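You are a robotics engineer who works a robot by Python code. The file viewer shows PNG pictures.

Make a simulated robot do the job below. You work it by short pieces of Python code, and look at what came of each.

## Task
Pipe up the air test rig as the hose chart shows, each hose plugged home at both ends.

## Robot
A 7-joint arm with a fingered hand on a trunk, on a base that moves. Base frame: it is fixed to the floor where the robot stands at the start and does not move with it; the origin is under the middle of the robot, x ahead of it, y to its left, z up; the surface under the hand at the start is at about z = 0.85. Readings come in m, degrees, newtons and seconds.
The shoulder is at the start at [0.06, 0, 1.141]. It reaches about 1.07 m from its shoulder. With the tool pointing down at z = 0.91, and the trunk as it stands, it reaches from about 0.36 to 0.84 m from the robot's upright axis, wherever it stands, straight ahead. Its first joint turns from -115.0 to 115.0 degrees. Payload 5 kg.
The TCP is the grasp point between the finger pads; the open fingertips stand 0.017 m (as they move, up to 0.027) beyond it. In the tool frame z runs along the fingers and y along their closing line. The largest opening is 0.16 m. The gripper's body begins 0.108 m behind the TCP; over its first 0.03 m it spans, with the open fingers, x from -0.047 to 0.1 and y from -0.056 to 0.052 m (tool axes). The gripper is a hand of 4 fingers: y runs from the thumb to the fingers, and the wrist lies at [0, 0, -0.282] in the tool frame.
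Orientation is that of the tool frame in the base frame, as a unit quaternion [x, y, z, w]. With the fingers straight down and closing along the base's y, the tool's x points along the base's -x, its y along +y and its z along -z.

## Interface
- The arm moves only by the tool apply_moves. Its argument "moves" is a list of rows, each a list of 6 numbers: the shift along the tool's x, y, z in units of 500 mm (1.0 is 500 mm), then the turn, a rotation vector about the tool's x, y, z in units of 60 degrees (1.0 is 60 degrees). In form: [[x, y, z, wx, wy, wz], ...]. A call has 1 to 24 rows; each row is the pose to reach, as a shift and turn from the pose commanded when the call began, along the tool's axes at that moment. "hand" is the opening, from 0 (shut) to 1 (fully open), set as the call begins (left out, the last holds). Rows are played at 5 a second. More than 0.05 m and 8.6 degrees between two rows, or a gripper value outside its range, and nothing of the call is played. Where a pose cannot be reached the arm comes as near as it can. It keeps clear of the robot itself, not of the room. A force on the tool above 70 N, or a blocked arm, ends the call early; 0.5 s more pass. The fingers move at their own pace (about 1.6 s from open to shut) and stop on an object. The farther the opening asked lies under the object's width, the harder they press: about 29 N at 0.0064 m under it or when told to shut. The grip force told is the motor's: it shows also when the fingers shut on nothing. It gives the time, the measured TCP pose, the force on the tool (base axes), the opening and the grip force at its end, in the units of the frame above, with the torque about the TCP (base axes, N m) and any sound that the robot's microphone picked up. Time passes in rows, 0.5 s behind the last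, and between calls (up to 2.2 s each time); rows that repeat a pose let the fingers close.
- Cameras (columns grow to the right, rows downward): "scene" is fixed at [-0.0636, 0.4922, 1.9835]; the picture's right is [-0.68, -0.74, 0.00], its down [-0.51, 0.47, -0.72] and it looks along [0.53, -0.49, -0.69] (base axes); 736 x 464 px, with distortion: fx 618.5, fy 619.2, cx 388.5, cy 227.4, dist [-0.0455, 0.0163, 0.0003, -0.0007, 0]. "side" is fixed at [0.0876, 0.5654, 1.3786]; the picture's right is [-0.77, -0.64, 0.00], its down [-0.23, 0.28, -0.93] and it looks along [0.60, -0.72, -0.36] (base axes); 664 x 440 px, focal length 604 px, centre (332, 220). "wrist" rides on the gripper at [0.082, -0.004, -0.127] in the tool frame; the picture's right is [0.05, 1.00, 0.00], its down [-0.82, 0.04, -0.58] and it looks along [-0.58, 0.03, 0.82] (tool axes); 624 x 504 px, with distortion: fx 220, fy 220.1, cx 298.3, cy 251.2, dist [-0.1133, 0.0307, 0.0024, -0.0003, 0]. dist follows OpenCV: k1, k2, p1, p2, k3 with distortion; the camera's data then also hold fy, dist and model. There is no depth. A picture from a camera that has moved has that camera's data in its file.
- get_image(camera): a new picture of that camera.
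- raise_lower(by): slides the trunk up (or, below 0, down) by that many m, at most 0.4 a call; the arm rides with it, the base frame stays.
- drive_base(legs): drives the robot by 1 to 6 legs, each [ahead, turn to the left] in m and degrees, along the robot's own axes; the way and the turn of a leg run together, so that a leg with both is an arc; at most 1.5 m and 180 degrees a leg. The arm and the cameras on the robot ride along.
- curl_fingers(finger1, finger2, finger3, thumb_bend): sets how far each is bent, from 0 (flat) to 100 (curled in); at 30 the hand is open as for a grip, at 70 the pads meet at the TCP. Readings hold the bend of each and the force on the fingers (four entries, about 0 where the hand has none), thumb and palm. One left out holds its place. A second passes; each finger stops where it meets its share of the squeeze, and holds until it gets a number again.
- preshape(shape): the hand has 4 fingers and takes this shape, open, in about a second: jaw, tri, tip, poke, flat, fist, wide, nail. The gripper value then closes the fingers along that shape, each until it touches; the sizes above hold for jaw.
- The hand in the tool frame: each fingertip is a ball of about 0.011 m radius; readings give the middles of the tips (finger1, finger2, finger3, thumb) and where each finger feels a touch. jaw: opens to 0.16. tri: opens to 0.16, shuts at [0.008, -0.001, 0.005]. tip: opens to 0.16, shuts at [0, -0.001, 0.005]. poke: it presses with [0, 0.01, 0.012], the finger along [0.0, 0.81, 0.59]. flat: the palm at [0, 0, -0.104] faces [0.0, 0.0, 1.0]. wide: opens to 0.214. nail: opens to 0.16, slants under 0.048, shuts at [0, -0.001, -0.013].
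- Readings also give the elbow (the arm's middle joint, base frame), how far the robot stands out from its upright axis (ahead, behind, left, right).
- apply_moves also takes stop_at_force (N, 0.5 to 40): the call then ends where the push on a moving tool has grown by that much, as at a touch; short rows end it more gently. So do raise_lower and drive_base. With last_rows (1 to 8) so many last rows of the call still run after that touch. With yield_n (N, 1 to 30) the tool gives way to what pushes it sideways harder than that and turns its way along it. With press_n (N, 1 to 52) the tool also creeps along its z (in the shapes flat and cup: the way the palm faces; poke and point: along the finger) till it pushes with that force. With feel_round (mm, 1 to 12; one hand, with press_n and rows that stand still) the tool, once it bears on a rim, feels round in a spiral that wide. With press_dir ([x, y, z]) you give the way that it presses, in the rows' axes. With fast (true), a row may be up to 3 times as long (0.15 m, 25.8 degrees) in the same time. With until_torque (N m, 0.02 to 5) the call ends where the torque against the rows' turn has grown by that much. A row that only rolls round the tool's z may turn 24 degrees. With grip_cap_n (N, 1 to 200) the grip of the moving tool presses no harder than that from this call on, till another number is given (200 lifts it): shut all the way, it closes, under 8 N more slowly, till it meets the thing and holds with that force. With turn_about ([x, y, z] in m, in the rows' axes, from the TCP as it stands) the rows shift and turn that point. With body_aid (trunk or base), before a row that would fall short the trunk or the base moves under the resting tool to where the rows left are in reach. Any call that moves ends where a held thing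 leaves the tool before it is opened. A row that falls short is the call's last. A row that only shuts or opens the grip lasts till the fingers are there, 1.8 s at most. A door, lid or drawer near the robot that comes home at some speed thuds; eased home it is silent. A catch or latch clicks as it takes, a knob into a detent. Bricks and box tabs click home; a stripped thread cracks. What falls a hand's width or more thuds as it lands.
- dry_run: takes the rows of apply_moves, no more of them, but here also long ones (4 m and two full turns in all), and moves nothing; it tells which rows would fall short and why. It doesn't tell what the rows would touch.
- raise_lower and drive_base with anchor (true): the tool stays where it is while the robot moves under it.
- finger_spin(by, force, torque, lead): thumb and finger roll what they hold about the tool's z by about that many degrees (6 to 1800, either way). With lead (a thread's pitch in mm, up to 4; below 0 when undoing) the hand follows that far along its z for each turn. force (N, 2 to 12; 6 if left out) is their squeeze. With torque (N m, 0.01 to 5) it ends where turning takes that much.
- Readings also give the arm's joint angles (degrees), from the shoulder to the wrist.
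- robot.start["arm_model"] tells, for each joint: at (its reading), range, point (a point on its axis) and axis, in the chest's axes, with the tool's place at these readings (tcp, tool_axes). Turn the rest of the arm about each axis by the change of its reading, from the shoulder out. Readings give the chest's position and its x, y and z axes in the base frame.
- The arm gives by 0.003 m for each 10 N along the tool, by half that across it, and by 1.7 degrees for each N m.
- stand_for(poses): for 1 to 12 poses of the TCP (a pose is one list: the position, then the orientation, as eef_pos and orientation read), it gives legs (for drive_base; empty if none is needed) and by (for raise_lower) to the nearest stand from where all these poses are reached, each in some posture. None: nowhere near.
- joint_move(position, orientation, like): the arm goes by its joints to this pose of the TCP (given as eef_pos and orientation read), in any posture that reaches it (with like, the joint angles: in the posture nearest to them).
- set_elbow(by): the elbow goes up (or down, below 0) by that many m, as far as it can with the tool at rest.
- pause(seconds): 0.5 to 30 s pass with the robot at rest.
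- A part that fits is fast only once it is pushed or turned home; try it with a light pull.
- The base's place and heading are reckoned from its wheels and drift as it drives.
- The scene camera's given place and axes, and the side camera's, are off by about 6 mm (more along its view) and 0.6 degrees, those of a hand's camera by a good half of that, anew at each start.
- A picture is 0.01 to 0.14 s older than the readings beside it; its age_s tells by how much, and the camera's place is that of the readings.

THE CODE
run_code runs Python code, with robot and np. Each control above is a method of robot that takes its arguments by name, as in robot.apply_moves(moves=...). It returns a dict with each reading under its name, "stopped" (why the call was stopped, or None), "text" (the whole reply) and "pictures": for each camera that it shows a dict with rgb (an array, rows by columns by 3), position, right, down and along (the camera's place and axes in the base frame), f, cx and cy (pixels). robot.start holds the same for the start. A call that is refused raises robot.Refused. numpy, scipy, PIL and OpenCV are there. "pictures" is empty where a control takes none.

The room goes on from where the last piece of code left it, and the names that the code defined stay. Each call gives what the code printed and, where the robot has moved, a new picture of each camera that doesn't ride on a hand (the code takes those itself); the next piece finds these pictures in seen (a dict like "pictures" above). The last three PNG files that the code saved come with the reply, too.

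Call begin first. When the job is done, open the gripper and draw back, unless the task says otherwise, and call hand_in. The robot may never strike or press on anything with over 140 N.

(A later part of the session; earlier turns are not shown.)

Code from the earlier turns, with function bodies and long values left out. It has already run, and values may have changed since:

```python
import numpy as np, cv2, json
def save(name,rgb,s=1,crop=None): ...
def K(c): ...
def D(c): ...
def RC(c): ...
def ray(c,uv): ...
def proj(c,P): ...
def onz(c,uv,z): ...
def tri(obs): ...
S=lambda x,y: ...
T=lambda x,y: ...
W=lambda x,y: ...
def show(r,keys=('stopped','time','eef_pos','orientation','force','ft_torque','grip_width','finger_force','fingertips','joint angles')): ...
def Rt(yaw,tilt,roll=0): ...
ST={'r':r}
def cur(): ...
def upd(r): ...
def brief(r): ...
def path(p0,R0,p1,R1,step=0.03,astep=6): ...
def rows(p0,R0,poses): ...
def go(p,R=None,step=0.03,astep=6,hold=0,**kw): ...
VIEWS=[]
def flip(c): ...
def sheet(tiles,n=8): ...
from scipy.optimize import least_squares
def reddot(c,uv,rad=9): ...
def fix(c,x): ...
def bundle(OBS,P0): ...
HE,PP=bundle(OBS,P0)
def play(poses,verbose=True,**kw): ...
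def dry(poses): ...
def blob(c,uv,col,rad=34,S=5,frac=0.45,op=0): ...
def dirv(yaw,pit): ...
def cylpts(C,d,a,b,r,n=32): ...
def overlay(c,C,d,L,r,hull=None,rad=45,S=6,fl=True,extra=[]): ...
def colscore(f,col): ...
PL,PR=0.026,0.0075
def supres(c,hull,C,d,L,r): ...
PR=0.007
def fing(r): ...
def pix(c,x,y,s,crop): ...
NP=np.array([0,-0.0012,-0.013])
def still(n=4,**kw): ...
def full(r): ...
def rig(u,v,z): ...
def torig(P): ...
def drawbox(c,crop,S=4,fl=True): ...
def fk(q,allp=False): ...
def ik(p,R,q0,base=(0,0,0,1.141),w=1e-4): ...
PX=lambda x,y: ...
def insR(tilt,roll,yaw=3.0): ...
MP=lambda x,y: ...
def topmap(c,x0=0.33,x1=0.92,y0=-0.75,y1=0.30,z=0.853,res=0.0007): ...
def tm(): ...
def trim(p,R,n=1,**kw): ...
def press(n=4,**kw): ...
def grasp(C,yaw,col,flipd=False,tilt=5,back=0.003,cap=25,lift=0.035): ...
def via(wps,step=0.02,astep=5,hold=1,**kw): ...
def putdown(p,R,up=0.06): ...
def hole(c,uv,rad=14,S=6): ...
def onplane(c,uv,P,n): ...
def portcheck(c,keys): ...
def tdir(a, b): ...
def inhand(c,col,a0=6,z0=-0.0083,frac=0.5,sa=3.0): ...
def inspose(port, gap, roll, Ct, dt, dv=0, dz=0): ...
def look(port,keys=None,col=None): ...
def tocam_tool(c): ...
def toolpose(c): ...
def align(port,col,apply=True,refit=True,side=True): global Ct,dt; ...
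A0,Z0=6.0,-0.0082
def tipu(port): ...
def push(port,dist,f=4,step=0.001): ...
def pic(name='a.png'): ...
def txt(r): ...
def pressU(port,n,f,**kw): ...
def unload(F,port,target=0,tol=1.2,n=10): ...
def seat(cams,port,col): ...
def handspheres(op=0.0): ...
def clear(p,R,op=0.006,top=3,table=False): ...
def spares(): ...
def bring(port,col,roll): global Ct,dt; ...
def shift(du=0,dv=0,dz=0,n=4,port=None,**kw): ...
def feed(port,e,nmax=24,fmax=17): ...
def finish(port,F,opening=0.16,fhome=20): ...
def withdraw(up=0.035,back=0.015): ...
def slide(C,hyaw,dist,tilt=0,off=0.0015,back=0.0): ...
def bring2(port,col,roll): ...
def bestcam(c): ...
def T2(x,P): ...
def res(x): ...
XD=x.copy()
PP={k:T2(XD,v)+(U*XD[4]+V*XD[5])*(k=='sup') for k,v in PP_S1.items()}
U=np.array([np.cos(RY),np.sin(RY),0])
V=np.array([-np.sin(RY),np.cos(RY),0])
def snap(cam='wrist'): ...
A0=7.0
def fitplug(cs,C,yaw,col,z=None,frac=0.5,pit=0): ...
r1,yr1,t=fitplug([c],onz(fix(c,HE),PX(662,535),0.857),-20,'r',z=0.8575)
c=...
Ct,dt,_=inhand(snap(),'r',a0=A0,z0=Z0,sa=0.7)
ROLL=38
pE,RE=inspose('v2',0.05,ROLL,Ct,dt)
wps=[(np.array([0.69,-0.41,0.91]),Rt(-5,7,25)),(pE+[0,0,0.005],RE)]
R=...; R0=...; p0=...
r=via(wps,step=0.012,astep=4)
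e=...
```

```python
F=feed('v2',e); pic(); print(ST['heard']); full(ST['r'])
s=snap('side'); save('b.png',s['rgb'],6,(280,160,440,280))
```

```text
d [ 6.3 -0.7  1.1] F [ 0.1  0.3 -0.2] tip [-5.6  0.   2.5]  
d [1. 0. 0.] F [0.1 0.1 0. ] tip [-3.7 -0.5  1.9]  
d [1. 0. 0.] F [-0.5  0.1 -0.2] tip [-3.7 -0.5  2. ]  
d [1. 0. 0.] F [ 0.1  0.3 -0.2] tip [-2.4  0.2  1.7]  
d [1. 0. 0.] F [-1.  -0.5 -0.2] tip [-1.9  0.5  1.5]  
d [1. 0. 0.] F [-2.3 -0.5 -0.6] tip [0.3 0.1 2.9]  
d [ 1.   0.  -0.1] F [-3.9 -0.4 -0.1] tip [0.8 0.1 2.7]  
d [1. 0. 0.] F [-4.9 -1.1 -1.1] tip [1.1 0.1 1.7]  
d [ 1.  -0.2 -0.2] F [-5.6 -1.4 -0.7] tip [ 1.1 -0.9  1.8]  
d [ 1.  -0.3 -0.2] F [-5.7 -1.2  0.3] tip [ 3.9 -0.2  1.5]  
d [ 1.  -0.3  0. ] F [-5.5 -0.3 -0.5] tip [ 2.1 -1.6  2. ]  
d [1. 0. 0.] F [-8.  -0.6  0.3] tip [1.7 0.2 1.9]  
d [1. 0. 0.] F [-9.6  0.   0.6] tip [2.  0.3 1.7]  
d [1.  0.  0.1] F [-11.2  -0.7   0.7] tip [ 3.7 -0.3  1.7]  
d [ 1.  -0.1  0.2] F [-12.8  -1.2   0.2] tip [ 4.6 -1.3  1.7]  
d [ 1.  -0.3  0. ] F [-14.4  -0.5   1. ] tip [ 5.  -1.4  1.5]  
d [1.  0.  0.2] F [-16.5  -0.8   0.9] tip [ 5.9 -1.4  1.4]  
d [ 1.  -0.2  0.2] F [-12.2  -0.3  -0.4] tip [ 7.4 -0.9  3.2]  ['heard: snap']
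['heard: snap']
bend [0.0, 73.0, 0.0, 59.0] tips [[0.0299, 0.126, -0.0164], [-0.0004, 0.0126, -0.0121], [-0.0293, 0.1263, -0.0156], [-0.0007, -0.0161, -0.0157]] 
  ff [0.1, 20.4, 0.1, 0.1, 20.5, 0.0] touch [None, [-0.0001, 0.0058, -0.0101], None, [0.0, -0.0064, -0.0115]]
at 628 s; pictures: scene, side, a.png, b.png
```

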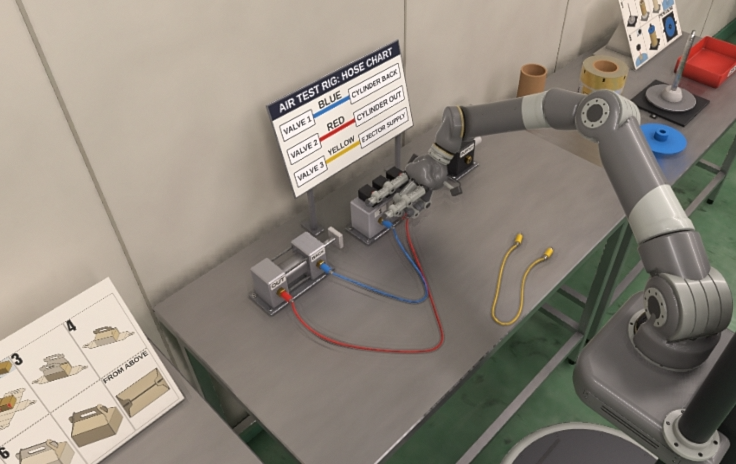

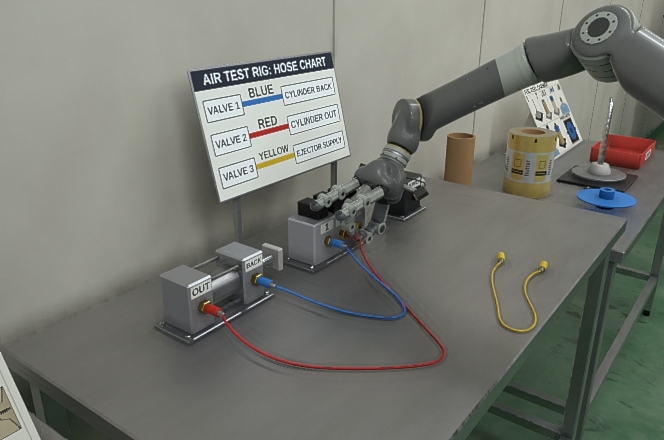

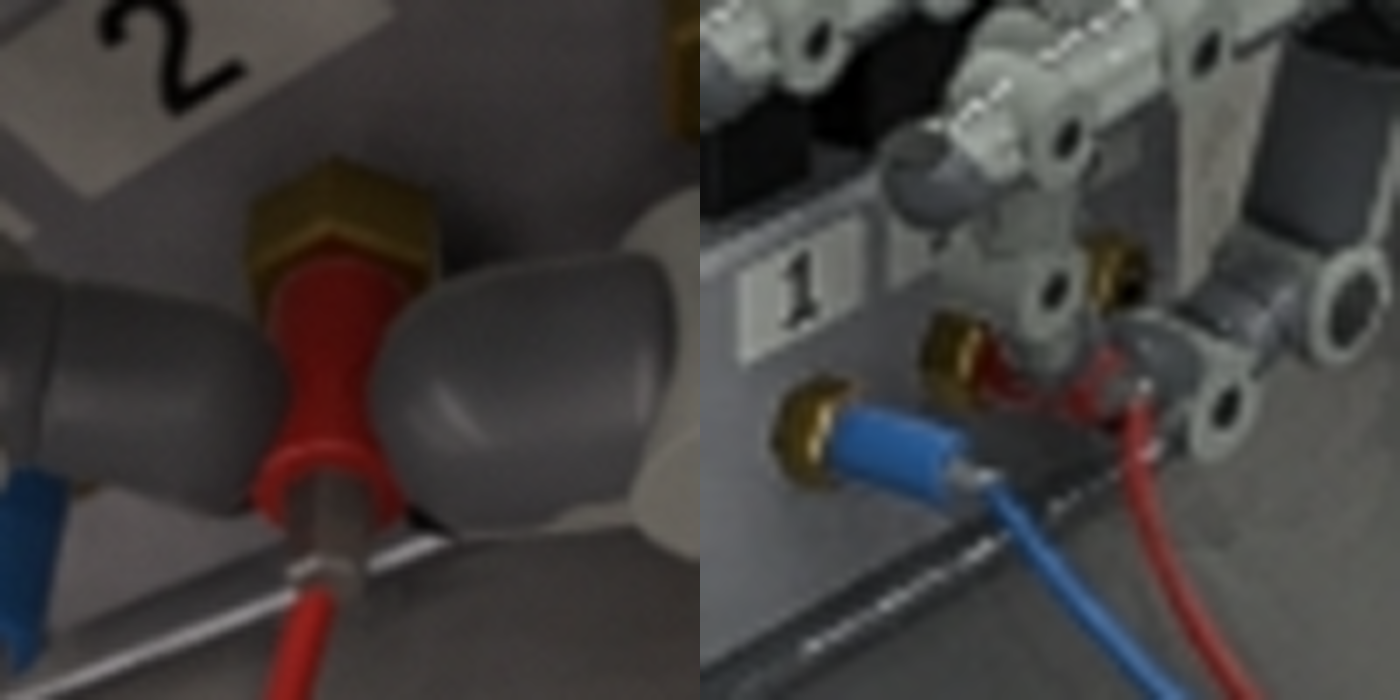

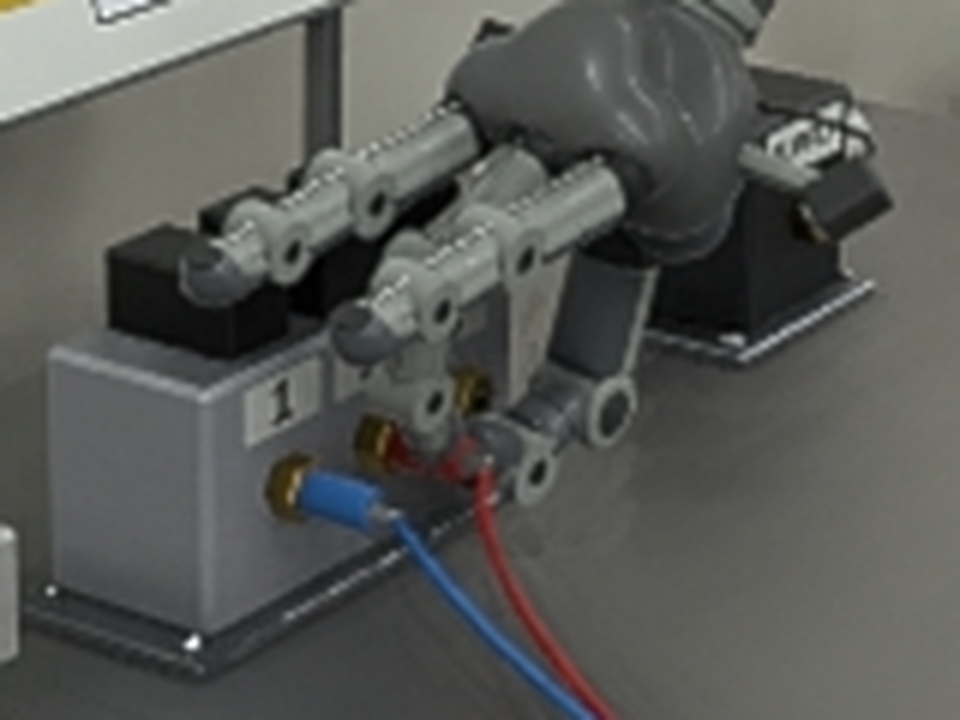

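```python
finish('v2',F,opening=0.155); full(ST['r']); r=withdraw(up=0.032,back=0.02)
```

```text
d [1. 0. 0.] F [-12.3  -0.   -0.5] tip [ 9.9 -0.4  1.7]  
d [1. 0. 0.] F [-13.9   0.2   0.4] tip [10.3 -0.2  1.4]  
d [1. 0. 0.] F [-16.1  -0.5  -0.5] tip [ 8.6 -0.9  2.5]  
d [1. 0. 0.] F [-18.   -0.1  -0.5] tip [ 8.9 -0.9  2.6]  
d [1. 0. 0.] F [-18.9   0.2  -0.3] tip [11.9 -0.6  2. ]  
d [1. 0. 0.] F [-20.6   0.5  -0.8] tip [10.9 -0.8  2.3]  
d [-2.5  0.1 -0.2] F [-15.2   0.3  -1.1] tip [10.8 -0.8  2.4]  
d [-2.5  0.1 -0.2] F [-7.5  0.4  0.4] tip [10.5 -0.7  2.4]  
d [-2.3  0.1  0.1] F [-3.1  0.8  0.4] tip [11.9 -0.2  3.3]  
d [-0.9  0.2  0.1] F [1.4 1.3 0.7] tip [11.6 -0.3  3.3]  
d [0.4 0.3 0.1] F [-0.   0.9 -1.6] tip [11.6 -0.3  3.3]  
d [-0.   0.2 -0.3] F [-0.9  0.4 -1.8] tip [11.6 -0.3  3.2]  
d [-0.3  0.1 -0.4] F [-0.9 -0.2 -0.4] tip [11.6 -0.3  3.3]  
d [-1.5 -0.  -0.1] F [ 3.   0.5 -0.6] tip [11.5 -0.3  3.3]  
d [ 0.9  0.1 -0.1] F [ 2.2 -1.   0.2] tip [11.5 -0.2  3.3]  
d [ 0.6 -0.2  0. ] F [ 0.8 -0.2  0.6] tip [11.5 -0.2  3.2]  
['time: 644.0', 'eef_pos: [0.7944, -0.3188, 0.8932]', 'force: [-0.1, -1.0, 0.0]', 'mean force: [-0.05, -0.12, 0.4]', 'ft_torque: [0.02, -0.01, -0.02]', 'finger_force: 0.0', 'finger forces: [0.1, 0.1, 0.0, 0.0, 0.0, 0.1]']
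bend [1.0, 69.0, 0.0, 54.0] tips [[0.0294, 0.1249, -0.0144], [0.0004, 0.0238, -0.011], [-0.0307, 0.1248, -0.0152], [0.001, -0.0262, -0.0138]] 
  ff [0.1, 0.1, 0.0, 0.0, 0.0, 0.1] touch None
[(8.4, 'nut_v3', 'th'), (15.0, 's1', 'f3')]
[(15.5, 'nut_v3', 'th'), (23.6, 's1', 'f3')]
[(25.1, 'nut_v3', 'th'), (35.5, 's1', 'f3')]
t 646.4 stop None p [0.7714, -0.3385, 0.919] F [-0.4, 0.5, 1.1] T [0.01, -0.03, -0.01] w 0.0258 ff 0.0 J [38.9, 59.3, 39.2, 74.8, -11.8, 66.9, -127.2] {}
  err mm [-0.5  1.2  0.8] deg [ 0.11  0.04 -0.1 ]
t 647.9 stop None p [0.7326, -0.341, 0.9487] F [-1.2, -0.2, -0.5] T [0.01, 0.04, 0.01] w 0.0258 ff 0.1 J [44.0, 52.6, 41.5, 84.7, -9.4, 64.4, -127.1] {}
  err mm [0.6 1.1 0.5] deg [ 0.01  0.04 -0.11]
at 648 s; pictures: scene, side, a.png
```

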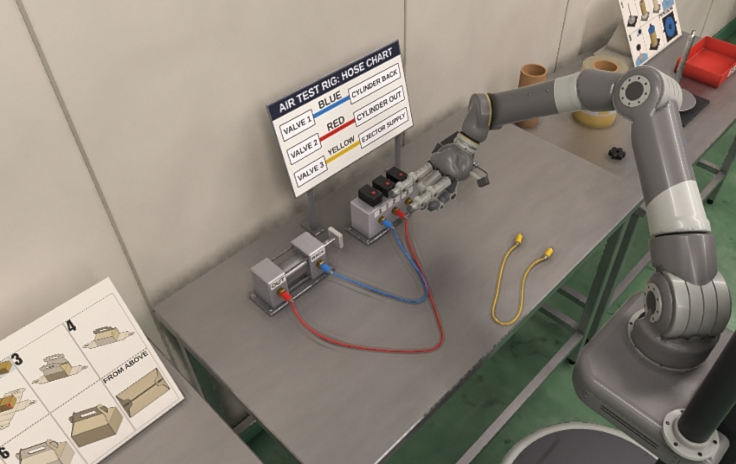

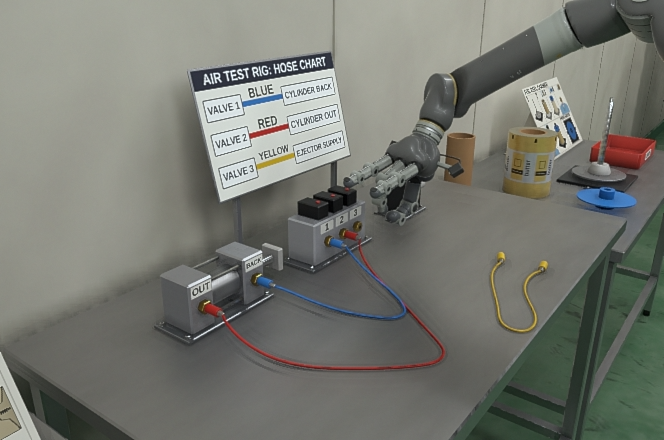

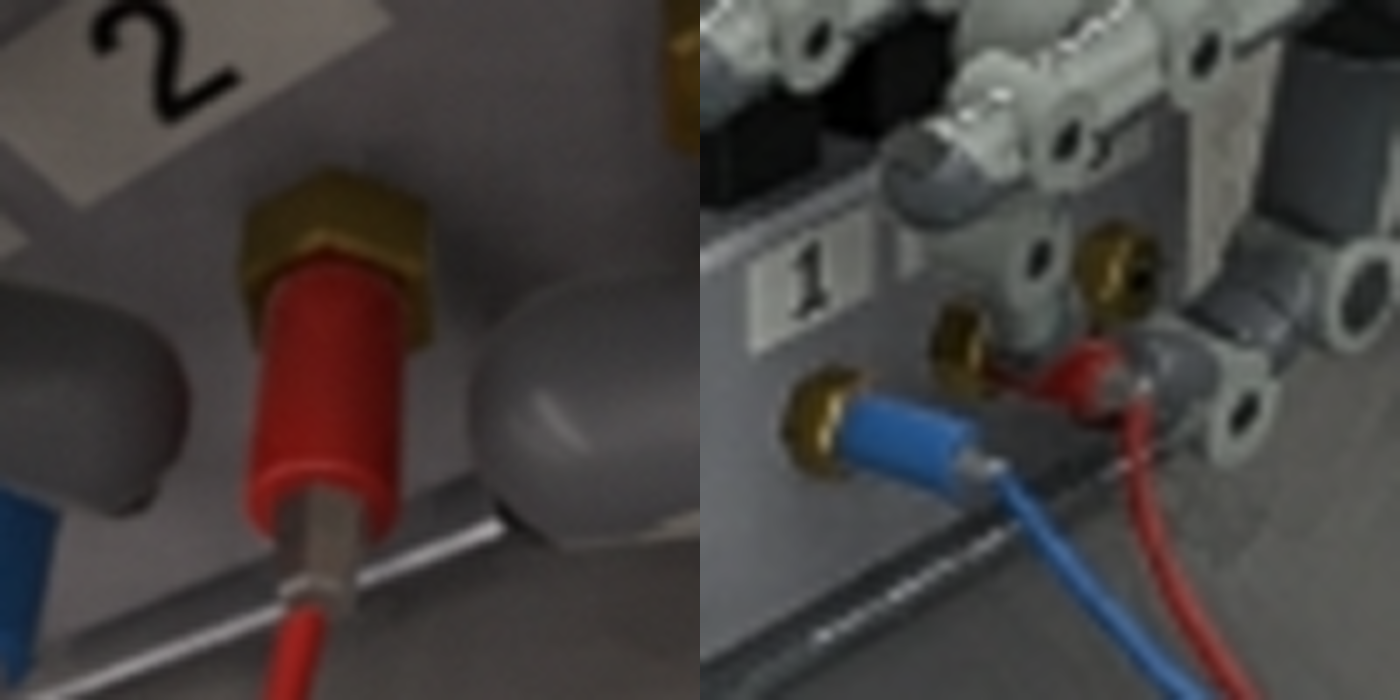

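```python
g=T2(XD,np.array([0.5375,-0.515,0.8575])); R=Rt(-62,7)
r=via([([0.68,-0.42,0.99],Rt(-10,7,10)),([0.58,-0.50,0.96],Rt(-50,7)),(np.r_[g[:2],0.915]-R@NP,R)],hold=3)
c=snap(); y1,yy1,t=fitplug([c],g,-62,'y',z=0.8575); save('a.png',flip(c),2)
r=grasp(y1,yy1,'y',tilt=7,back=0.005,cap=25); print(spares())
for c in VIEWS[-3:]: inhand(c,'y',a0=7)
```

```text
t 652.6 stop None p [0.557, -0.5093, 0.9025] F [-0.45, 0.06, -0.21] T [-0.02, -0.01, 0.0] w 0.0258 ff 0.1 J [23.7, 24.4, 6.1, 120.2, -23.7, 36.2, -41.0] {}
  err mm [-0.8  1.3  0.4] deg [ 0.05 -0.27 -0.27]
plug [  0.5541  -0.5095   0.8575 -65.1871] rms 0.12363310232738388
plug [  0.5552  -0.5087   0.8575 -65.9368] rms 0.31946029194661546
t 656.3 stop None p [0.5534, -0.5045, 0.8554] F [-0.27, 0.1, 0.02] T [-0.04, 0.01, 0.01] w 0.0258 ff 0.0 J [20.9, 29.9, 3.4, 120.7, -23.6, 29.8, -33.1] {}
  err mm [-1.5  0.6  0.8] deg [ 0.33 -0.19 -0.09]
t 658.2 stop None p [0.5536, -0.5047, 0.8491] F [0.12, 0.03, 0.36] T [-0.02, -0.01, -0.02] w 0.0259 ff 0.1 J [20.7, 30.8, 3.2, 120.5, -23.6, 29.0, -32.6] {}
bend [1.0, 69.0, 0.0, 54.0] tips [[0.0294, 0.1249, -0.0144], [0.0004, 0.0238, -0.011], [-0.0307, 0.1248, -0.0152], [0.001, -0.0249, -0.0144]] 
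  ff [0.0, 1.1, 0.0, 0.0, 1.9, 0.1] touch [None, [0.0061, 0.0166, -0.0023], None, [0.0075, -0.0168, -0.0019]]
t 660.1 stop None p [0.5561, -0.5041, 0.8494] F [0.47, 0.53, 3.13] T [0.32, -0.52, 0.0] w 0.0095 ff 5.4 J [21.5, 30.5, 3.7, 121.0, -22.9, 27.9, -32.9] {}
bend [7.0, 73.0, 12.0, 58.0] tips [[0.0295, 0.1193, -0.0097], [0.0001, 0.0136, -0.0119], [-0.0296, 0.1107, -0.0043], [-0.0002, -0.0193, -0.0134]] 
  ff [3.6, 3.5, 1.5, 0.1, 3.7, 0.0] touch [[0.0307, 0.1195, -0.0018], [0.0004, 0.0058, -0.0089], [-0.0297, 0.1108, 0.0046], [0.0014, -0.0084, -0.0111]]
t 663.5 stop None p [0.5548, -0.5055, 0.8828] F [-0.08, -0.14, 0.0] T [0.01, 0.04, 0.02] w 0.0075 ff 11.9 J [21.8, 26.6, 4.4, 120.4, -23.4, 34.0, -35.7] {}
tips [-0.0004, 0.0132, -0.0122] [-0.0003, -0.0175, -0.0139] ff [0.1, 9.4, 0.1, 0.1, 9.7, 0.0] touch [None, [-0.0008, 0.0061, -0.0106], None, [0.0016, -0.0077, -0.0115]]
t 664.4 stop None p [0.5549, -0.5055, 0.8828] F [-0.12, 0.1, -0.21] T [-0.02, 0.0, -0.02] w 0.007 ff 24.8 J [21.8, 26.6, 4.4, 120.4, -23.4, 34.0, -35.7] {}
tips [-0.0004, 0.0132, -0.0122] [-0.0001, -0.0166, -0.0148] ff [0.0, 19.5, 0.0, 0.1, 20.6, 0.0] touch [None, [0.0002, 0.0055, -0.01], None, [0.0005, -0.008, -0.0115]]
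bend [1.0, 74.0, 2.0, 59.0] tips [[0.0311, 0.1255, -0.0165], [-0.0004, 0.0132, -0.0122], [-0.0302, 0.1247, -0.0151], [-0.0001, -0.0166, -0.0148]] 
  ff [0.0, 19.7, 0.0, 0.0, 20.5, 0.0] touch [None, [-0.0002, 0.0052, -0.0096], None, [0.0013, -0.0082, -0.0118]]
True
in hand [-4.6623 -1.2954 -8.3368] [4.7271 1.2216] rms 0.2941080636185954
in hand [-4.2744 -0.4666 -8.344 ] [2.3369 1.7319] rms 0.401546163828557
in hand [-4.1385 -0.3314 -8.3464] [1.8114 1.0132] rms 0.38849542486644506
at 666 s; pictures: scene, side, a.png, g.png
```

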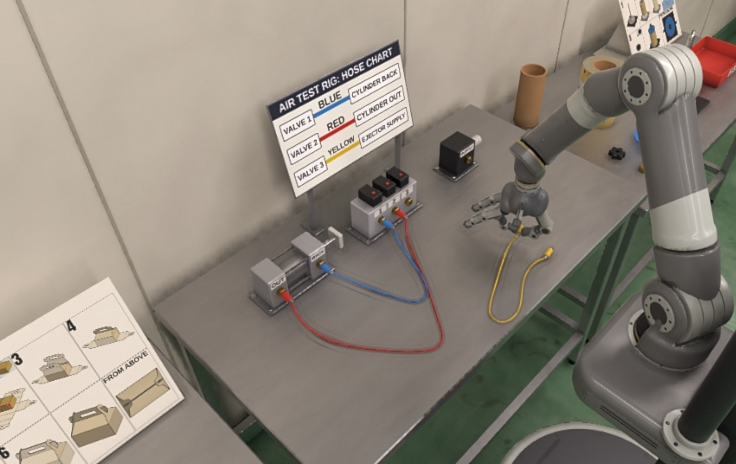

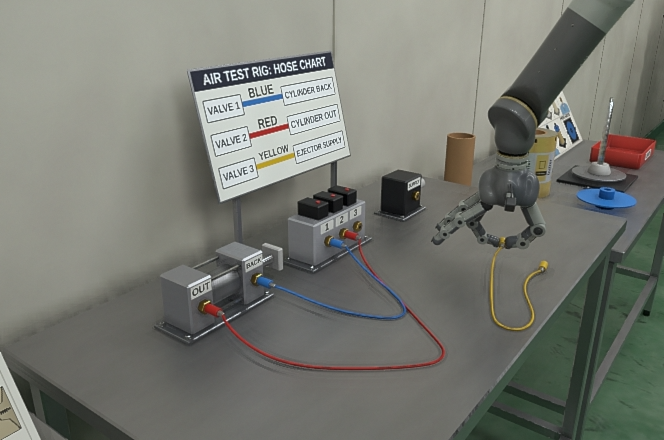

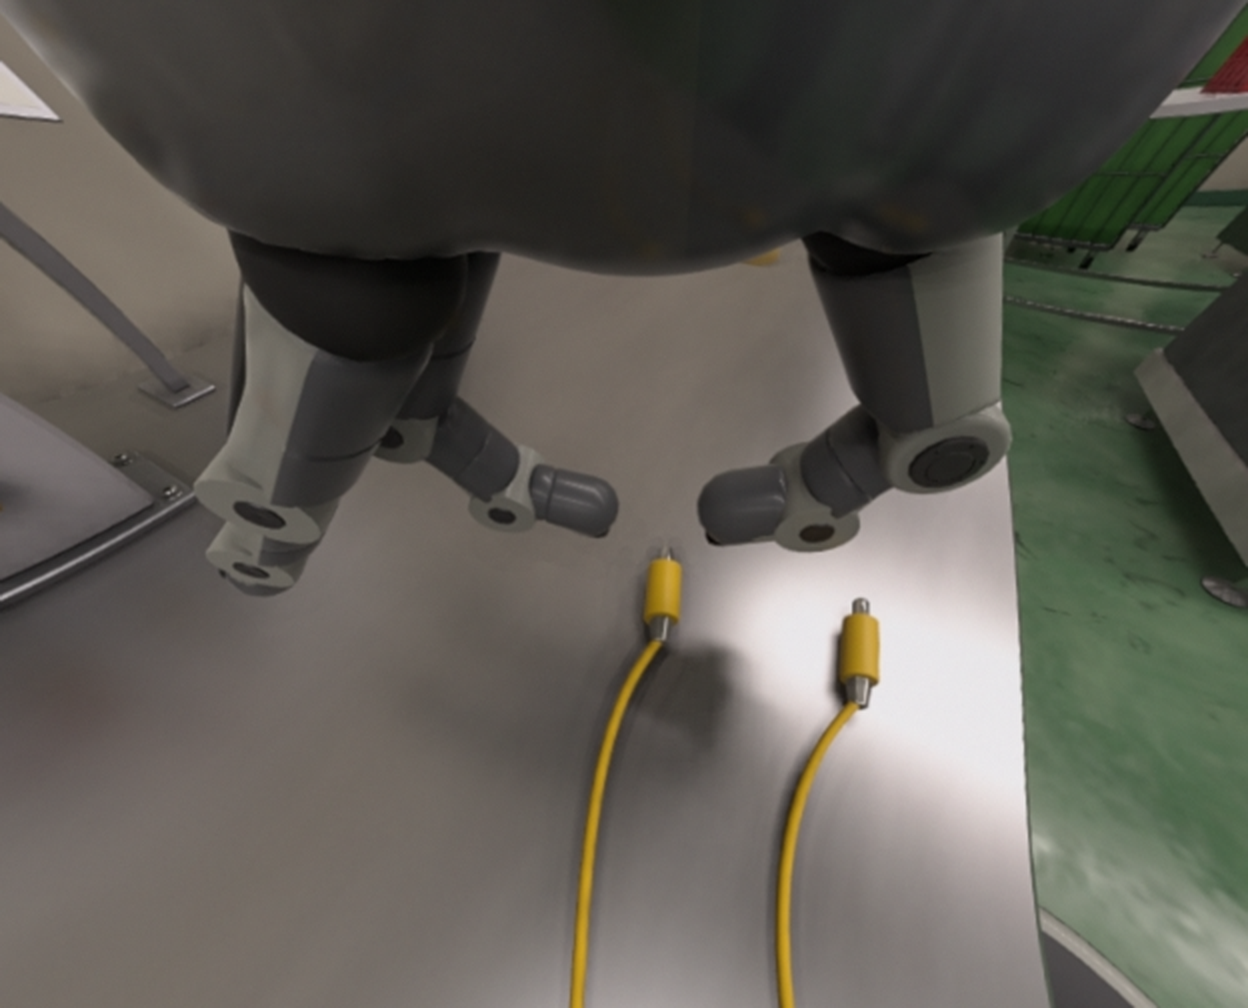

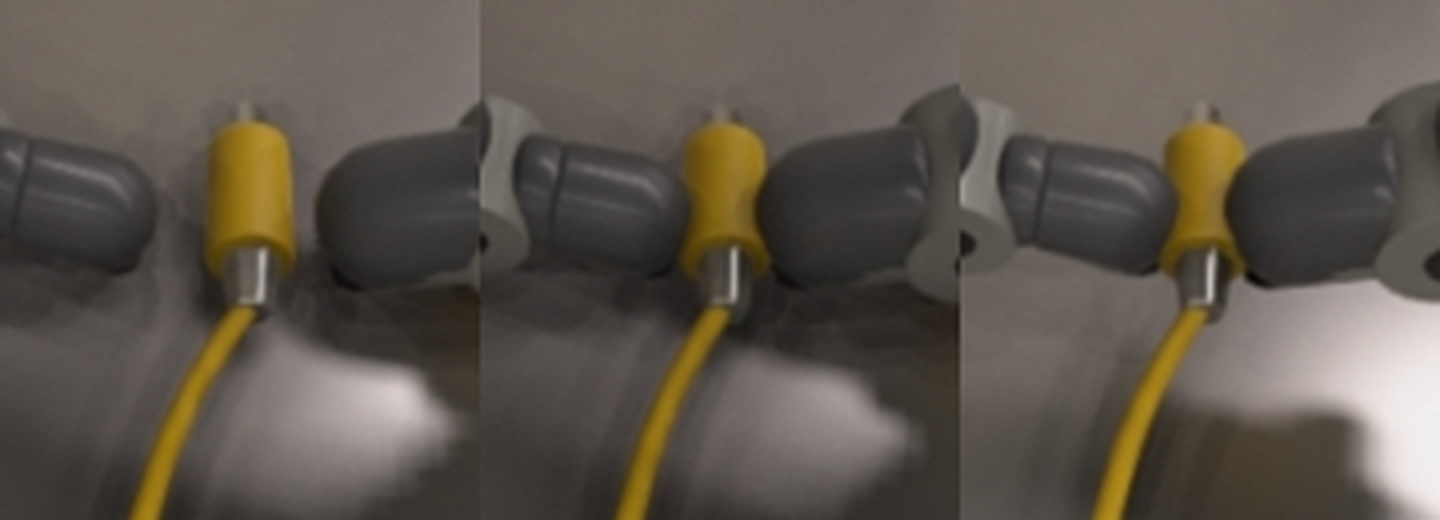

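```python
Ct,dt,_=inhand(snap(),'y',a0=A0,z0=Z0,sa=0.7)
ROLL=44
pE,RE=inspose('v3',0.05,ROLL,Ct,dt)
wps=[(np.array([0.61,-0.50,0.91]),Rt(-40,7,5)),(np.array([0.68,-0.44,0.92]),Rt(-10,7,25)),(pE+[0,0,0.008],RE)]
p0,R0=ST['cmd']
for p,R in wps:
    print(min([clear(*q,top=1,table=True) for q in path(p0,R0,np.array(p),R,0.02,10)])); p0,R0=np.array(p),R
print(clear(*inspose('v3',-0.011,ROLL,Ct,dt,dv=-0.001,dz=0.0012),top=5,op=0.006,table=True))
dry(wps+[inspose('v3',-0.018,ROLL,Ct,dt)])
r=via(wps,step=0.012,astep=4)
if not r.get('bad'): e=bring2('v3','y',ROLL); full(ST['r']); save('a.png',flip(VIEWS[-1]),2)
```

```text
in hand [-4.7517 -0.3342 -8.2862] [6.745  1.1436] rms 0.519290266991726
[(40.0, 'table', 'th')]
[(53.1, 'table', 'th')]
[(18.2, 'table', 'th')]
[(5.3, 's1', 'f3'), (6.0, 'nut_v3', 'f2'), (8.1, 's2', 'f3'), (11.4, 'table', 'th'), (11.7, 's3', 'f3')]
every row is in reach
fingertips at the last pose, as now bent (base frame): [[0.769, -0.284, 0.992], [0.802, -0.363, 0.912], [0.829, -0.286, 0.994], [0.803, -0.386, 0.893]]
t 671.6 stop None p [0.7358, -0.3677, 0.901] F [-0.08, -0.03, -0.1] T [0.0, -0.01, 0.0] w 0.1313 ff 19.7 J [50.0, 64.2, 47.6, 80.0, -16.2, 66.5, -127.1] {}
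  err mm [-0.5  1.2 -0.3] deg [ 0.14 -0.17  0.03]
[(10.2, 'table', 'th'), (27.9, 's1', 'f3'), (30.0, 's2', 'f3')]
t 673.1 stop None p [0.767, -0.3664, 0.8946] F [0.11, 0.38, -0.01] T [0.02, -0.01, 0.02] w 0.1313 ff 20.6 J [45.9, 67.6, 46.5, 71.8, -17.9, 70.2, -127.6] {}
  err mm [0.7 0.7 1.3] deg [ 0.14 -0.17  0.03]
in hand [-3.7928 -0.017  -8.2679] [6.8164 1.0842] rms 0.40427684289100363
hole px off [ 1.87 -0.63]
tip-hole u,v,z mm [-20.04  -0.02  -0.07] dir v,z deg [0.03 0.11]
t 674.4 stop None p [0.7748, -0.3665, 0.8949] F [-0.13, 0.05, -0.45] T [0.01, 0.01, 0.03] w 0.1313 ff 20.1 J [44.4, 68.3, 45.9, 69.1, -18.6, 71.9, -127.4] {}
  err mm [-0.5  0.   1.5] deg [-0.32  0.19  0.03]
in hand [-19.2264  -0.0725  -8.3133] [6.4167 1.2223] rms 4.040096112293285
hole px off [ 1.61 -1.16]
tip-hole u,v,z mm [ 3.51 -2.39  2.44] dir v,z deg [-0.18  0.1 ]
bend [1.0, 74.0, 2.0, 59.0] tips [[0.0311, 0.1255, -0.0165], [-0.0004, 0.0132, -0.0122], [-0.0302, 0.1247, -0.0151], [-0.0001, -0.0166, -0.0148]] 
  ff [0.1, 19.8, 0.0, 0.0, 20.4, 0.0] touch [None, [0.0, 0.0058, -0.0103], None, [0.0007, -0.0083, -0.0114]]
at 674 s; pictures: scene, side, t.png, a.png
```

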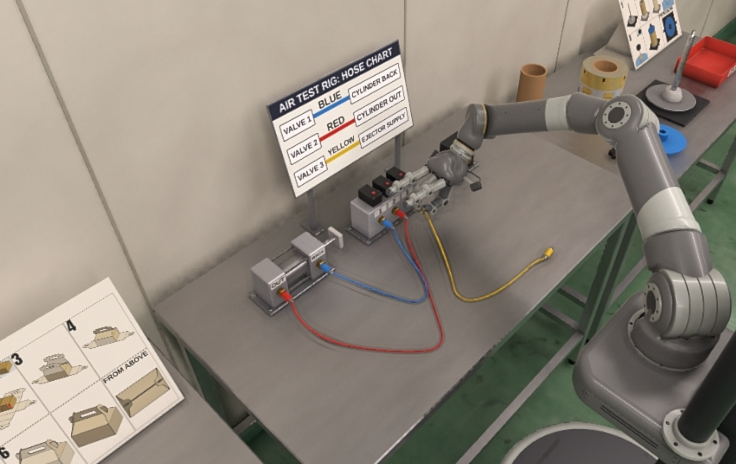

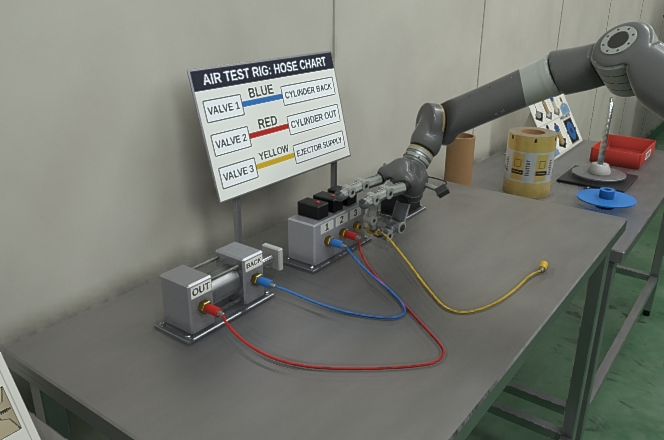

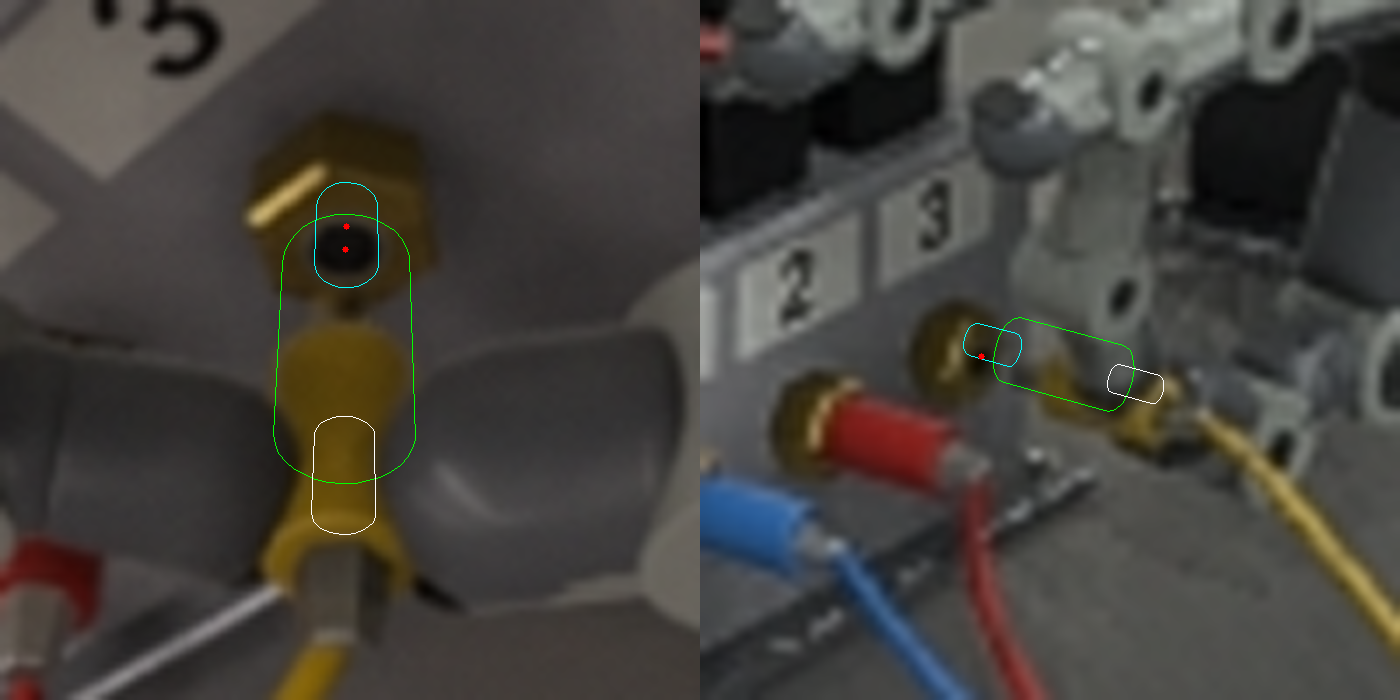

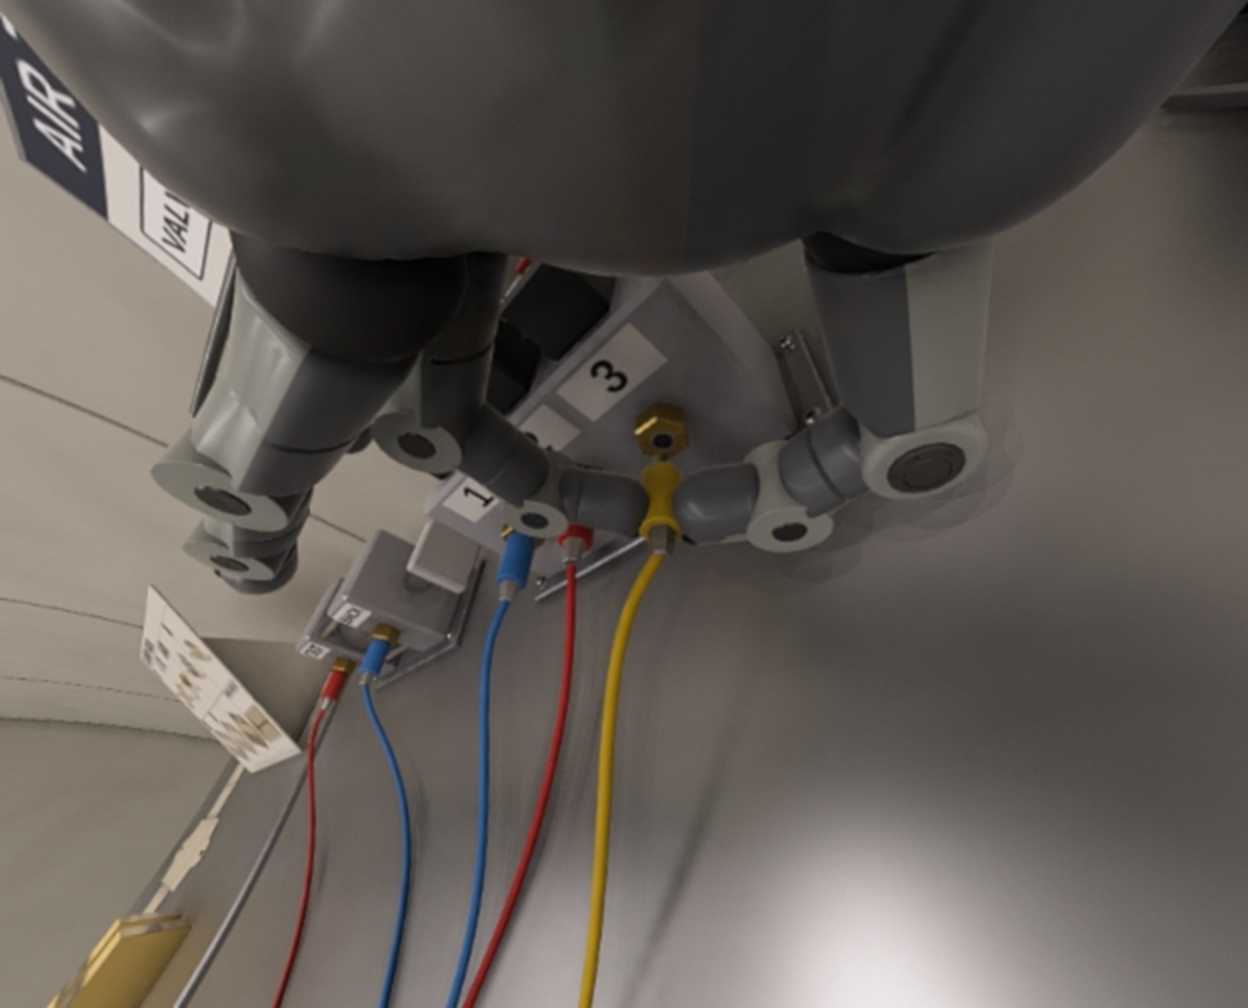

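```python
Ct=np.array([-0.0042,-0.0002,-0.0083]); dt=tdir(6.8,1.1)
```

```text
at 674 s; pictures: none, as the robot has not moved
```

```python
e=align('v3','y',refit=False)
```

```text
hole px off [ 1.63 -1.19]
tip-hole u,v,z mm [-11.4   -0.98   1.18] dir v,z deg [-0.01 -0.26]
at 674 s; pictures: t.png
```

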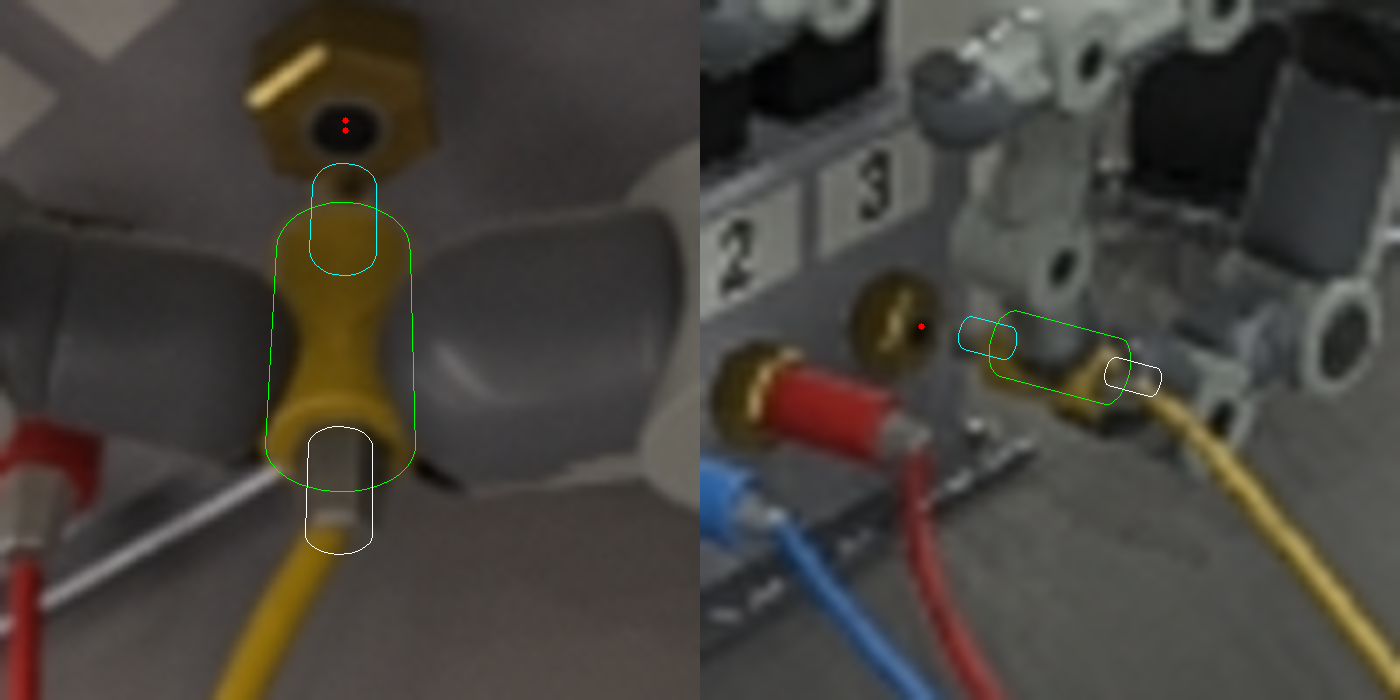

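```python
e=np.array([-0.0114,-0.0006,0.0007])
F=feed('v3',e)
```

```text
d [ 6.4 -0.5  0.4] F [-0.  -0.1 -0.1] tip [-5.4 -0.6  0.3]  
d [1. 0. 0.] F [ 0.1  0.1 -0.9] tip [-3.4 -1.2  2. ]  
d [ 1.   0.  -0.2] F [-0.1 -0.   0.2] tip [-3.1 -0.5  1. ]  
d [1. 0. 0.] F [ 0.2  0.2 -0.4] tip [-2.6 -0.9  0.1]  
d [1. 0. 0.] F [-0.3 -0.1  0.2] tip [-0.4  0.2  0.9]  
d [1. 0. 0.] F [-1.4  1.   0.6] tip [ 0.1 -0.3  1. ]  
d [1.  0.2 0.1] F [-3.   0.8 -0.2] tip [ 1.  -0.4  2. ]  
d [1.  0.2 0. ] F [-4.9 -0.1 -0.2] tip [1.5 0.1 2. ]  
d [1. 0. 0.] F [-5.3 -0.1  0.2] tip [ 2.3 -0.4  1.3]  
d [1. 0. 0.] F [-4.8  0.  -0.1] tip [ 2.7 -0.1  1.5]  
d [1. 0. 0.] F [-6.7 -0.4  0.6] tip [3.1 0.1 1.3]  
d [1.  0.  0.1] F [-7.9 -0.2 -0. ] tip [ 4.1 -0.6  1.4]  
d [1. 0. 0.] F [-9.4  0.1  0.6] tip [ 3.5 -0.5  0.7]  
d [1.  0.  0.1] F [-9.6 -0.6  1. ] tip [ 3.5 -0.5  0.8]  
d [1.  0.  0.2] F [-11.2   0.1   0.5] tip [ 4.9 -1.1  1.9]  
d [1. 0. 0.] F [-14.   -0.5   0.7] tip [ 4.7 -0.1  1.1]  
d [1.  0.  0.2] F [-13.8  -0.1   0.8] tip [ 7.  -1.2  1.9]  
d [1.  0.  0.2] F [-11.5  -0.2  -0. ] tip [ 7.7 -0.   1.5]  ['heard: snap']
at 691 s; pictures: scene, side
```

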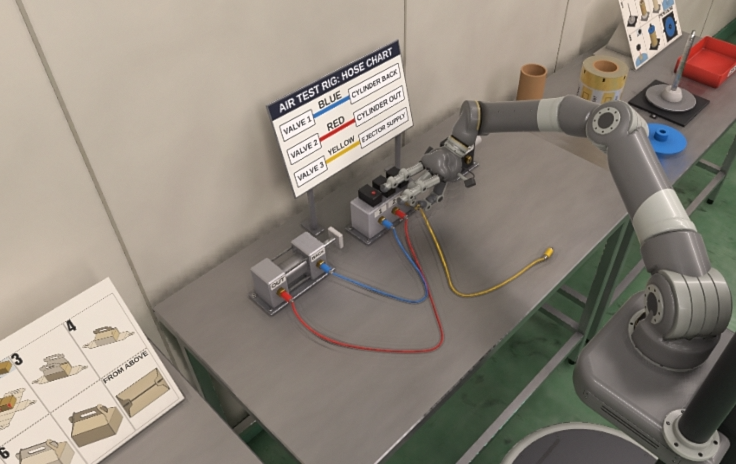

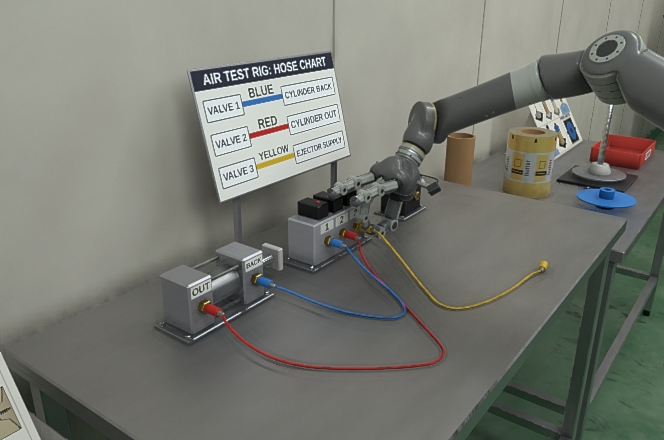

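```python
finish('v3',F,opening=0.155)
```

```text
d [1. 0. 0.] F [-11.6  -0.2  -0.2] tip [ 7.7 -0.   1.5]  
d [1. 0. 0.] F [-13.1  -0.6  -0.7] tip [ 9.8 -1.4  2. ]  
d [1. 0. 0.] F [-16.8   0.4   0.8] tip [10.1 -1.3  1.7]  
d [1. 0. 0.] F [-18.2   0.5  -0.5] tip [10.2 -1.2  1.8]  
d [1. 0. 0.] F [-20.4   0.2  -0.7] tip [10.6 -1.3  1.6]  
d [-2.5  0.  -0.1] F [-14.9   0.7   1.4] tip [10.4 -1.2  1.5]  
d [-2.5  0.1  0.3] F [-6.5  0.6 -0.9] tip [10.2 -1.   3.2]  
d [-1.9  0.1 -0.2] F [-1.8  1.1  0.5] tip [10.  -0.9  3.1]  
d [-0.5  0.2  0.1] F [-1.2  0.7 -2.2] tip [ 9.9 -0.8  3.3]  
d [-0.4  0.1 -0.4] F [ 1.8 -1.4 -0.4] tip [ 9.8 -0.7  3.2]  
d [ 0.5 -0.3 -0.1] F [ 0.1 -0.9  0.5] tip [ 9.8 -0.8  3.1]  
d [-1.2 -0.2  0.1] F [3.5 0.1 0.3] tip [ 8.9 -0.1  2.1]  
d [1.  0.  0.1] F [ 0.7  0.4 -1.7] tip [ 9.  -0.   2.2]  
d [ 0.2  0.1 -0.3] F [-0.2 -0.1 -0.1] tip [9.1 0.  2.1]  
['time: 705.0', 'eef_pos: [0.796, -0.3656, 0.8954]', 'force: [-0.1, -0.1, 0.0]', 'mean force: [-0.27, -0.31, 0.4]', 'ft_torque: [-0.04, 0.01, -0.01]', 'finger_force: 0.0', 'finger forces: [0.0, 0.0, 0.0, 0.0, 0.0, 0.1]']
at 705 s; pictures: scene, side, a.png
```

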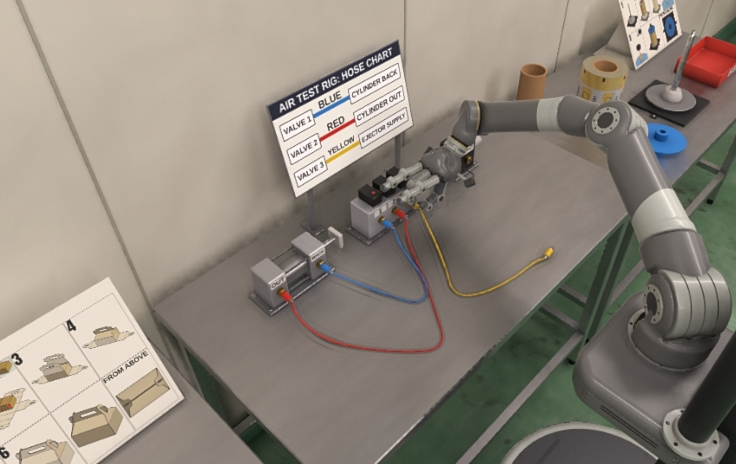

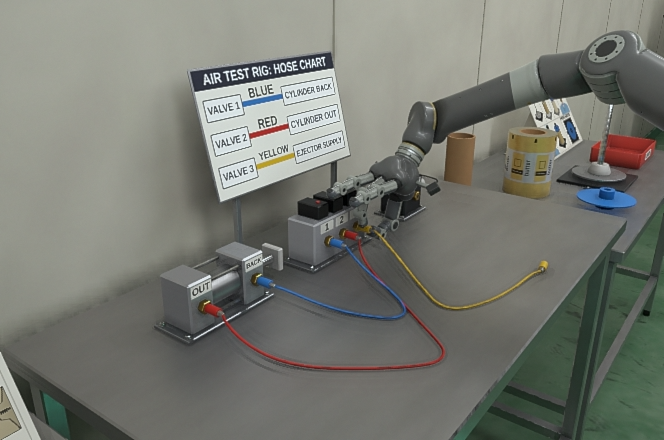

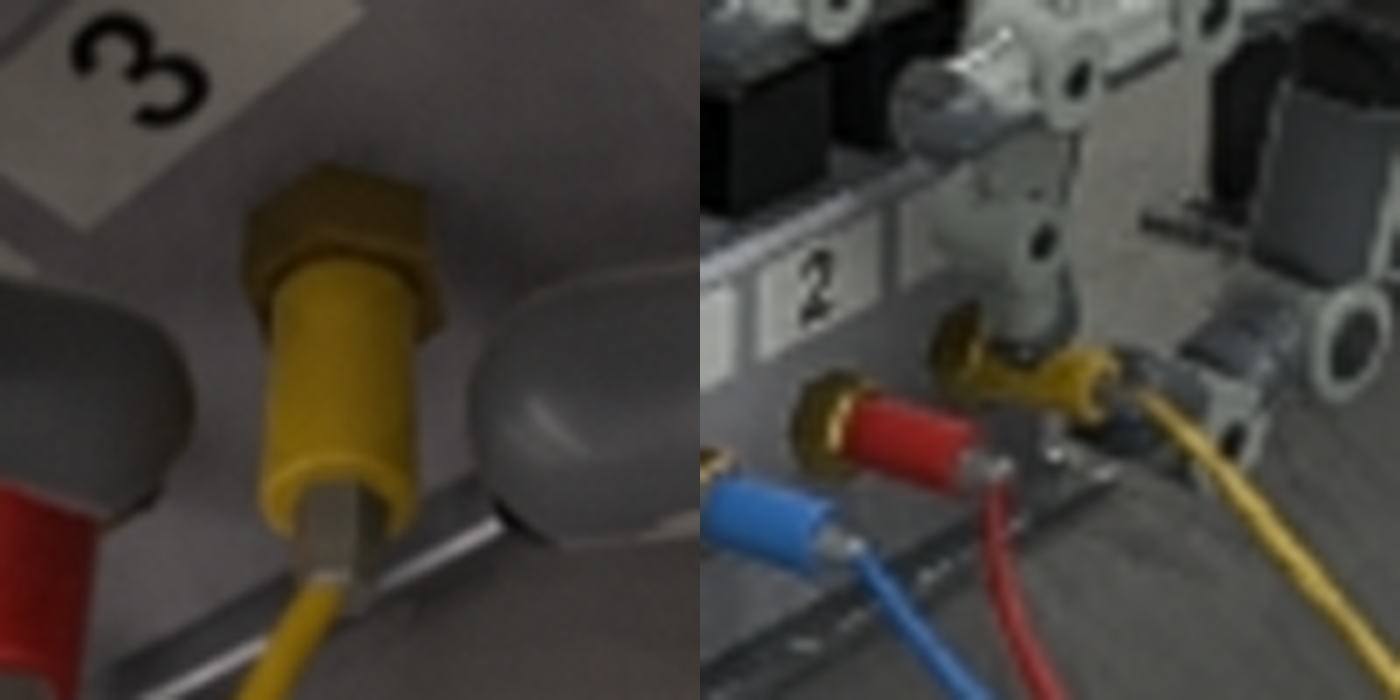

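```python
r=withdraw(up=0.032,back=0.02); txt(r) if isinstance(r,dict) else print(r)
print(PP,U,V,A0,Z0,NP)
```

```text
[(16.3, 's1', 'f3'), (16.5, 'nut_v3', 'f2')]
[(25.3, 's2', 'f3'), (26.0, 'nut_v3', 'f2')]
[(38.2, 's2', 'f3'), (38.9, 'nut_v3', 'f2')]
t 707.4 stop None p [0.7743, -0.3891, 0.9185] F [0.3, 0.6, 0.1] T [-0.01, -0.01, 0.0] w 0.0256 ff 0.0 J [45.7, 66.7, 45.9, 67.6, -19.4, 76.1, -129.2] {}
  err mm [ 0.7 -0.2  0.1] deg [ 0.11 -0.    0.  ]
t 708.9 stop None p [0.7353, -0.3913, 0.9484] F [0.3, -0.3, 0.1] T [-0.02, 0.02, 0.0] w 0.0256 ff 0.0 J [51.4, 60.3, 48.0, 78.2, -17.0, 73.0, -128.4] {}
  err mm [ 1.6 -0.   0. ] deg [ 0.11 -0.11 -0.04]
['time: 708.9', 'eef_pos: [0.7353, -0.3913, 0.9484]', 'force: [0.3, -0.3, 0.1]', 'ft_torque: [-0.02, 0.02, 0.0]', 'finger_force: 0.0', 'finger forces: [0.1, 0.0, 0.0, 0.0, 0.0, 0.0]']
{'back': array([ 0.7946, -0.0611,  0.8998]), 'd1': array([ 0.8419, -0.2687,  0.9766]), 'd2': array([ 0.845 , -0.3186,  0.9767]), 'd3': array([ 0.8481, -0.3688,  0.9766]), 'out': array([0.7876, 0.0589, 0.8989]), 'sup': array([ 0.8266, -0.6201,  0.9   ]), 'v1': array([ 0.807 , -0.2711,  0.8993]), 'v2': array([ 0.8101, -0.3208,  0.8994]), 'v3': array([ 0.8133, -0.3707,  0.8994])} [0.9982 0.0594 0.    ] [-0.0594  0.9982  0.    ] 7.0 -0.0082 [ 0.     -0.0012 -0.013 ]
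at 709 s; pictures: scene, side
```

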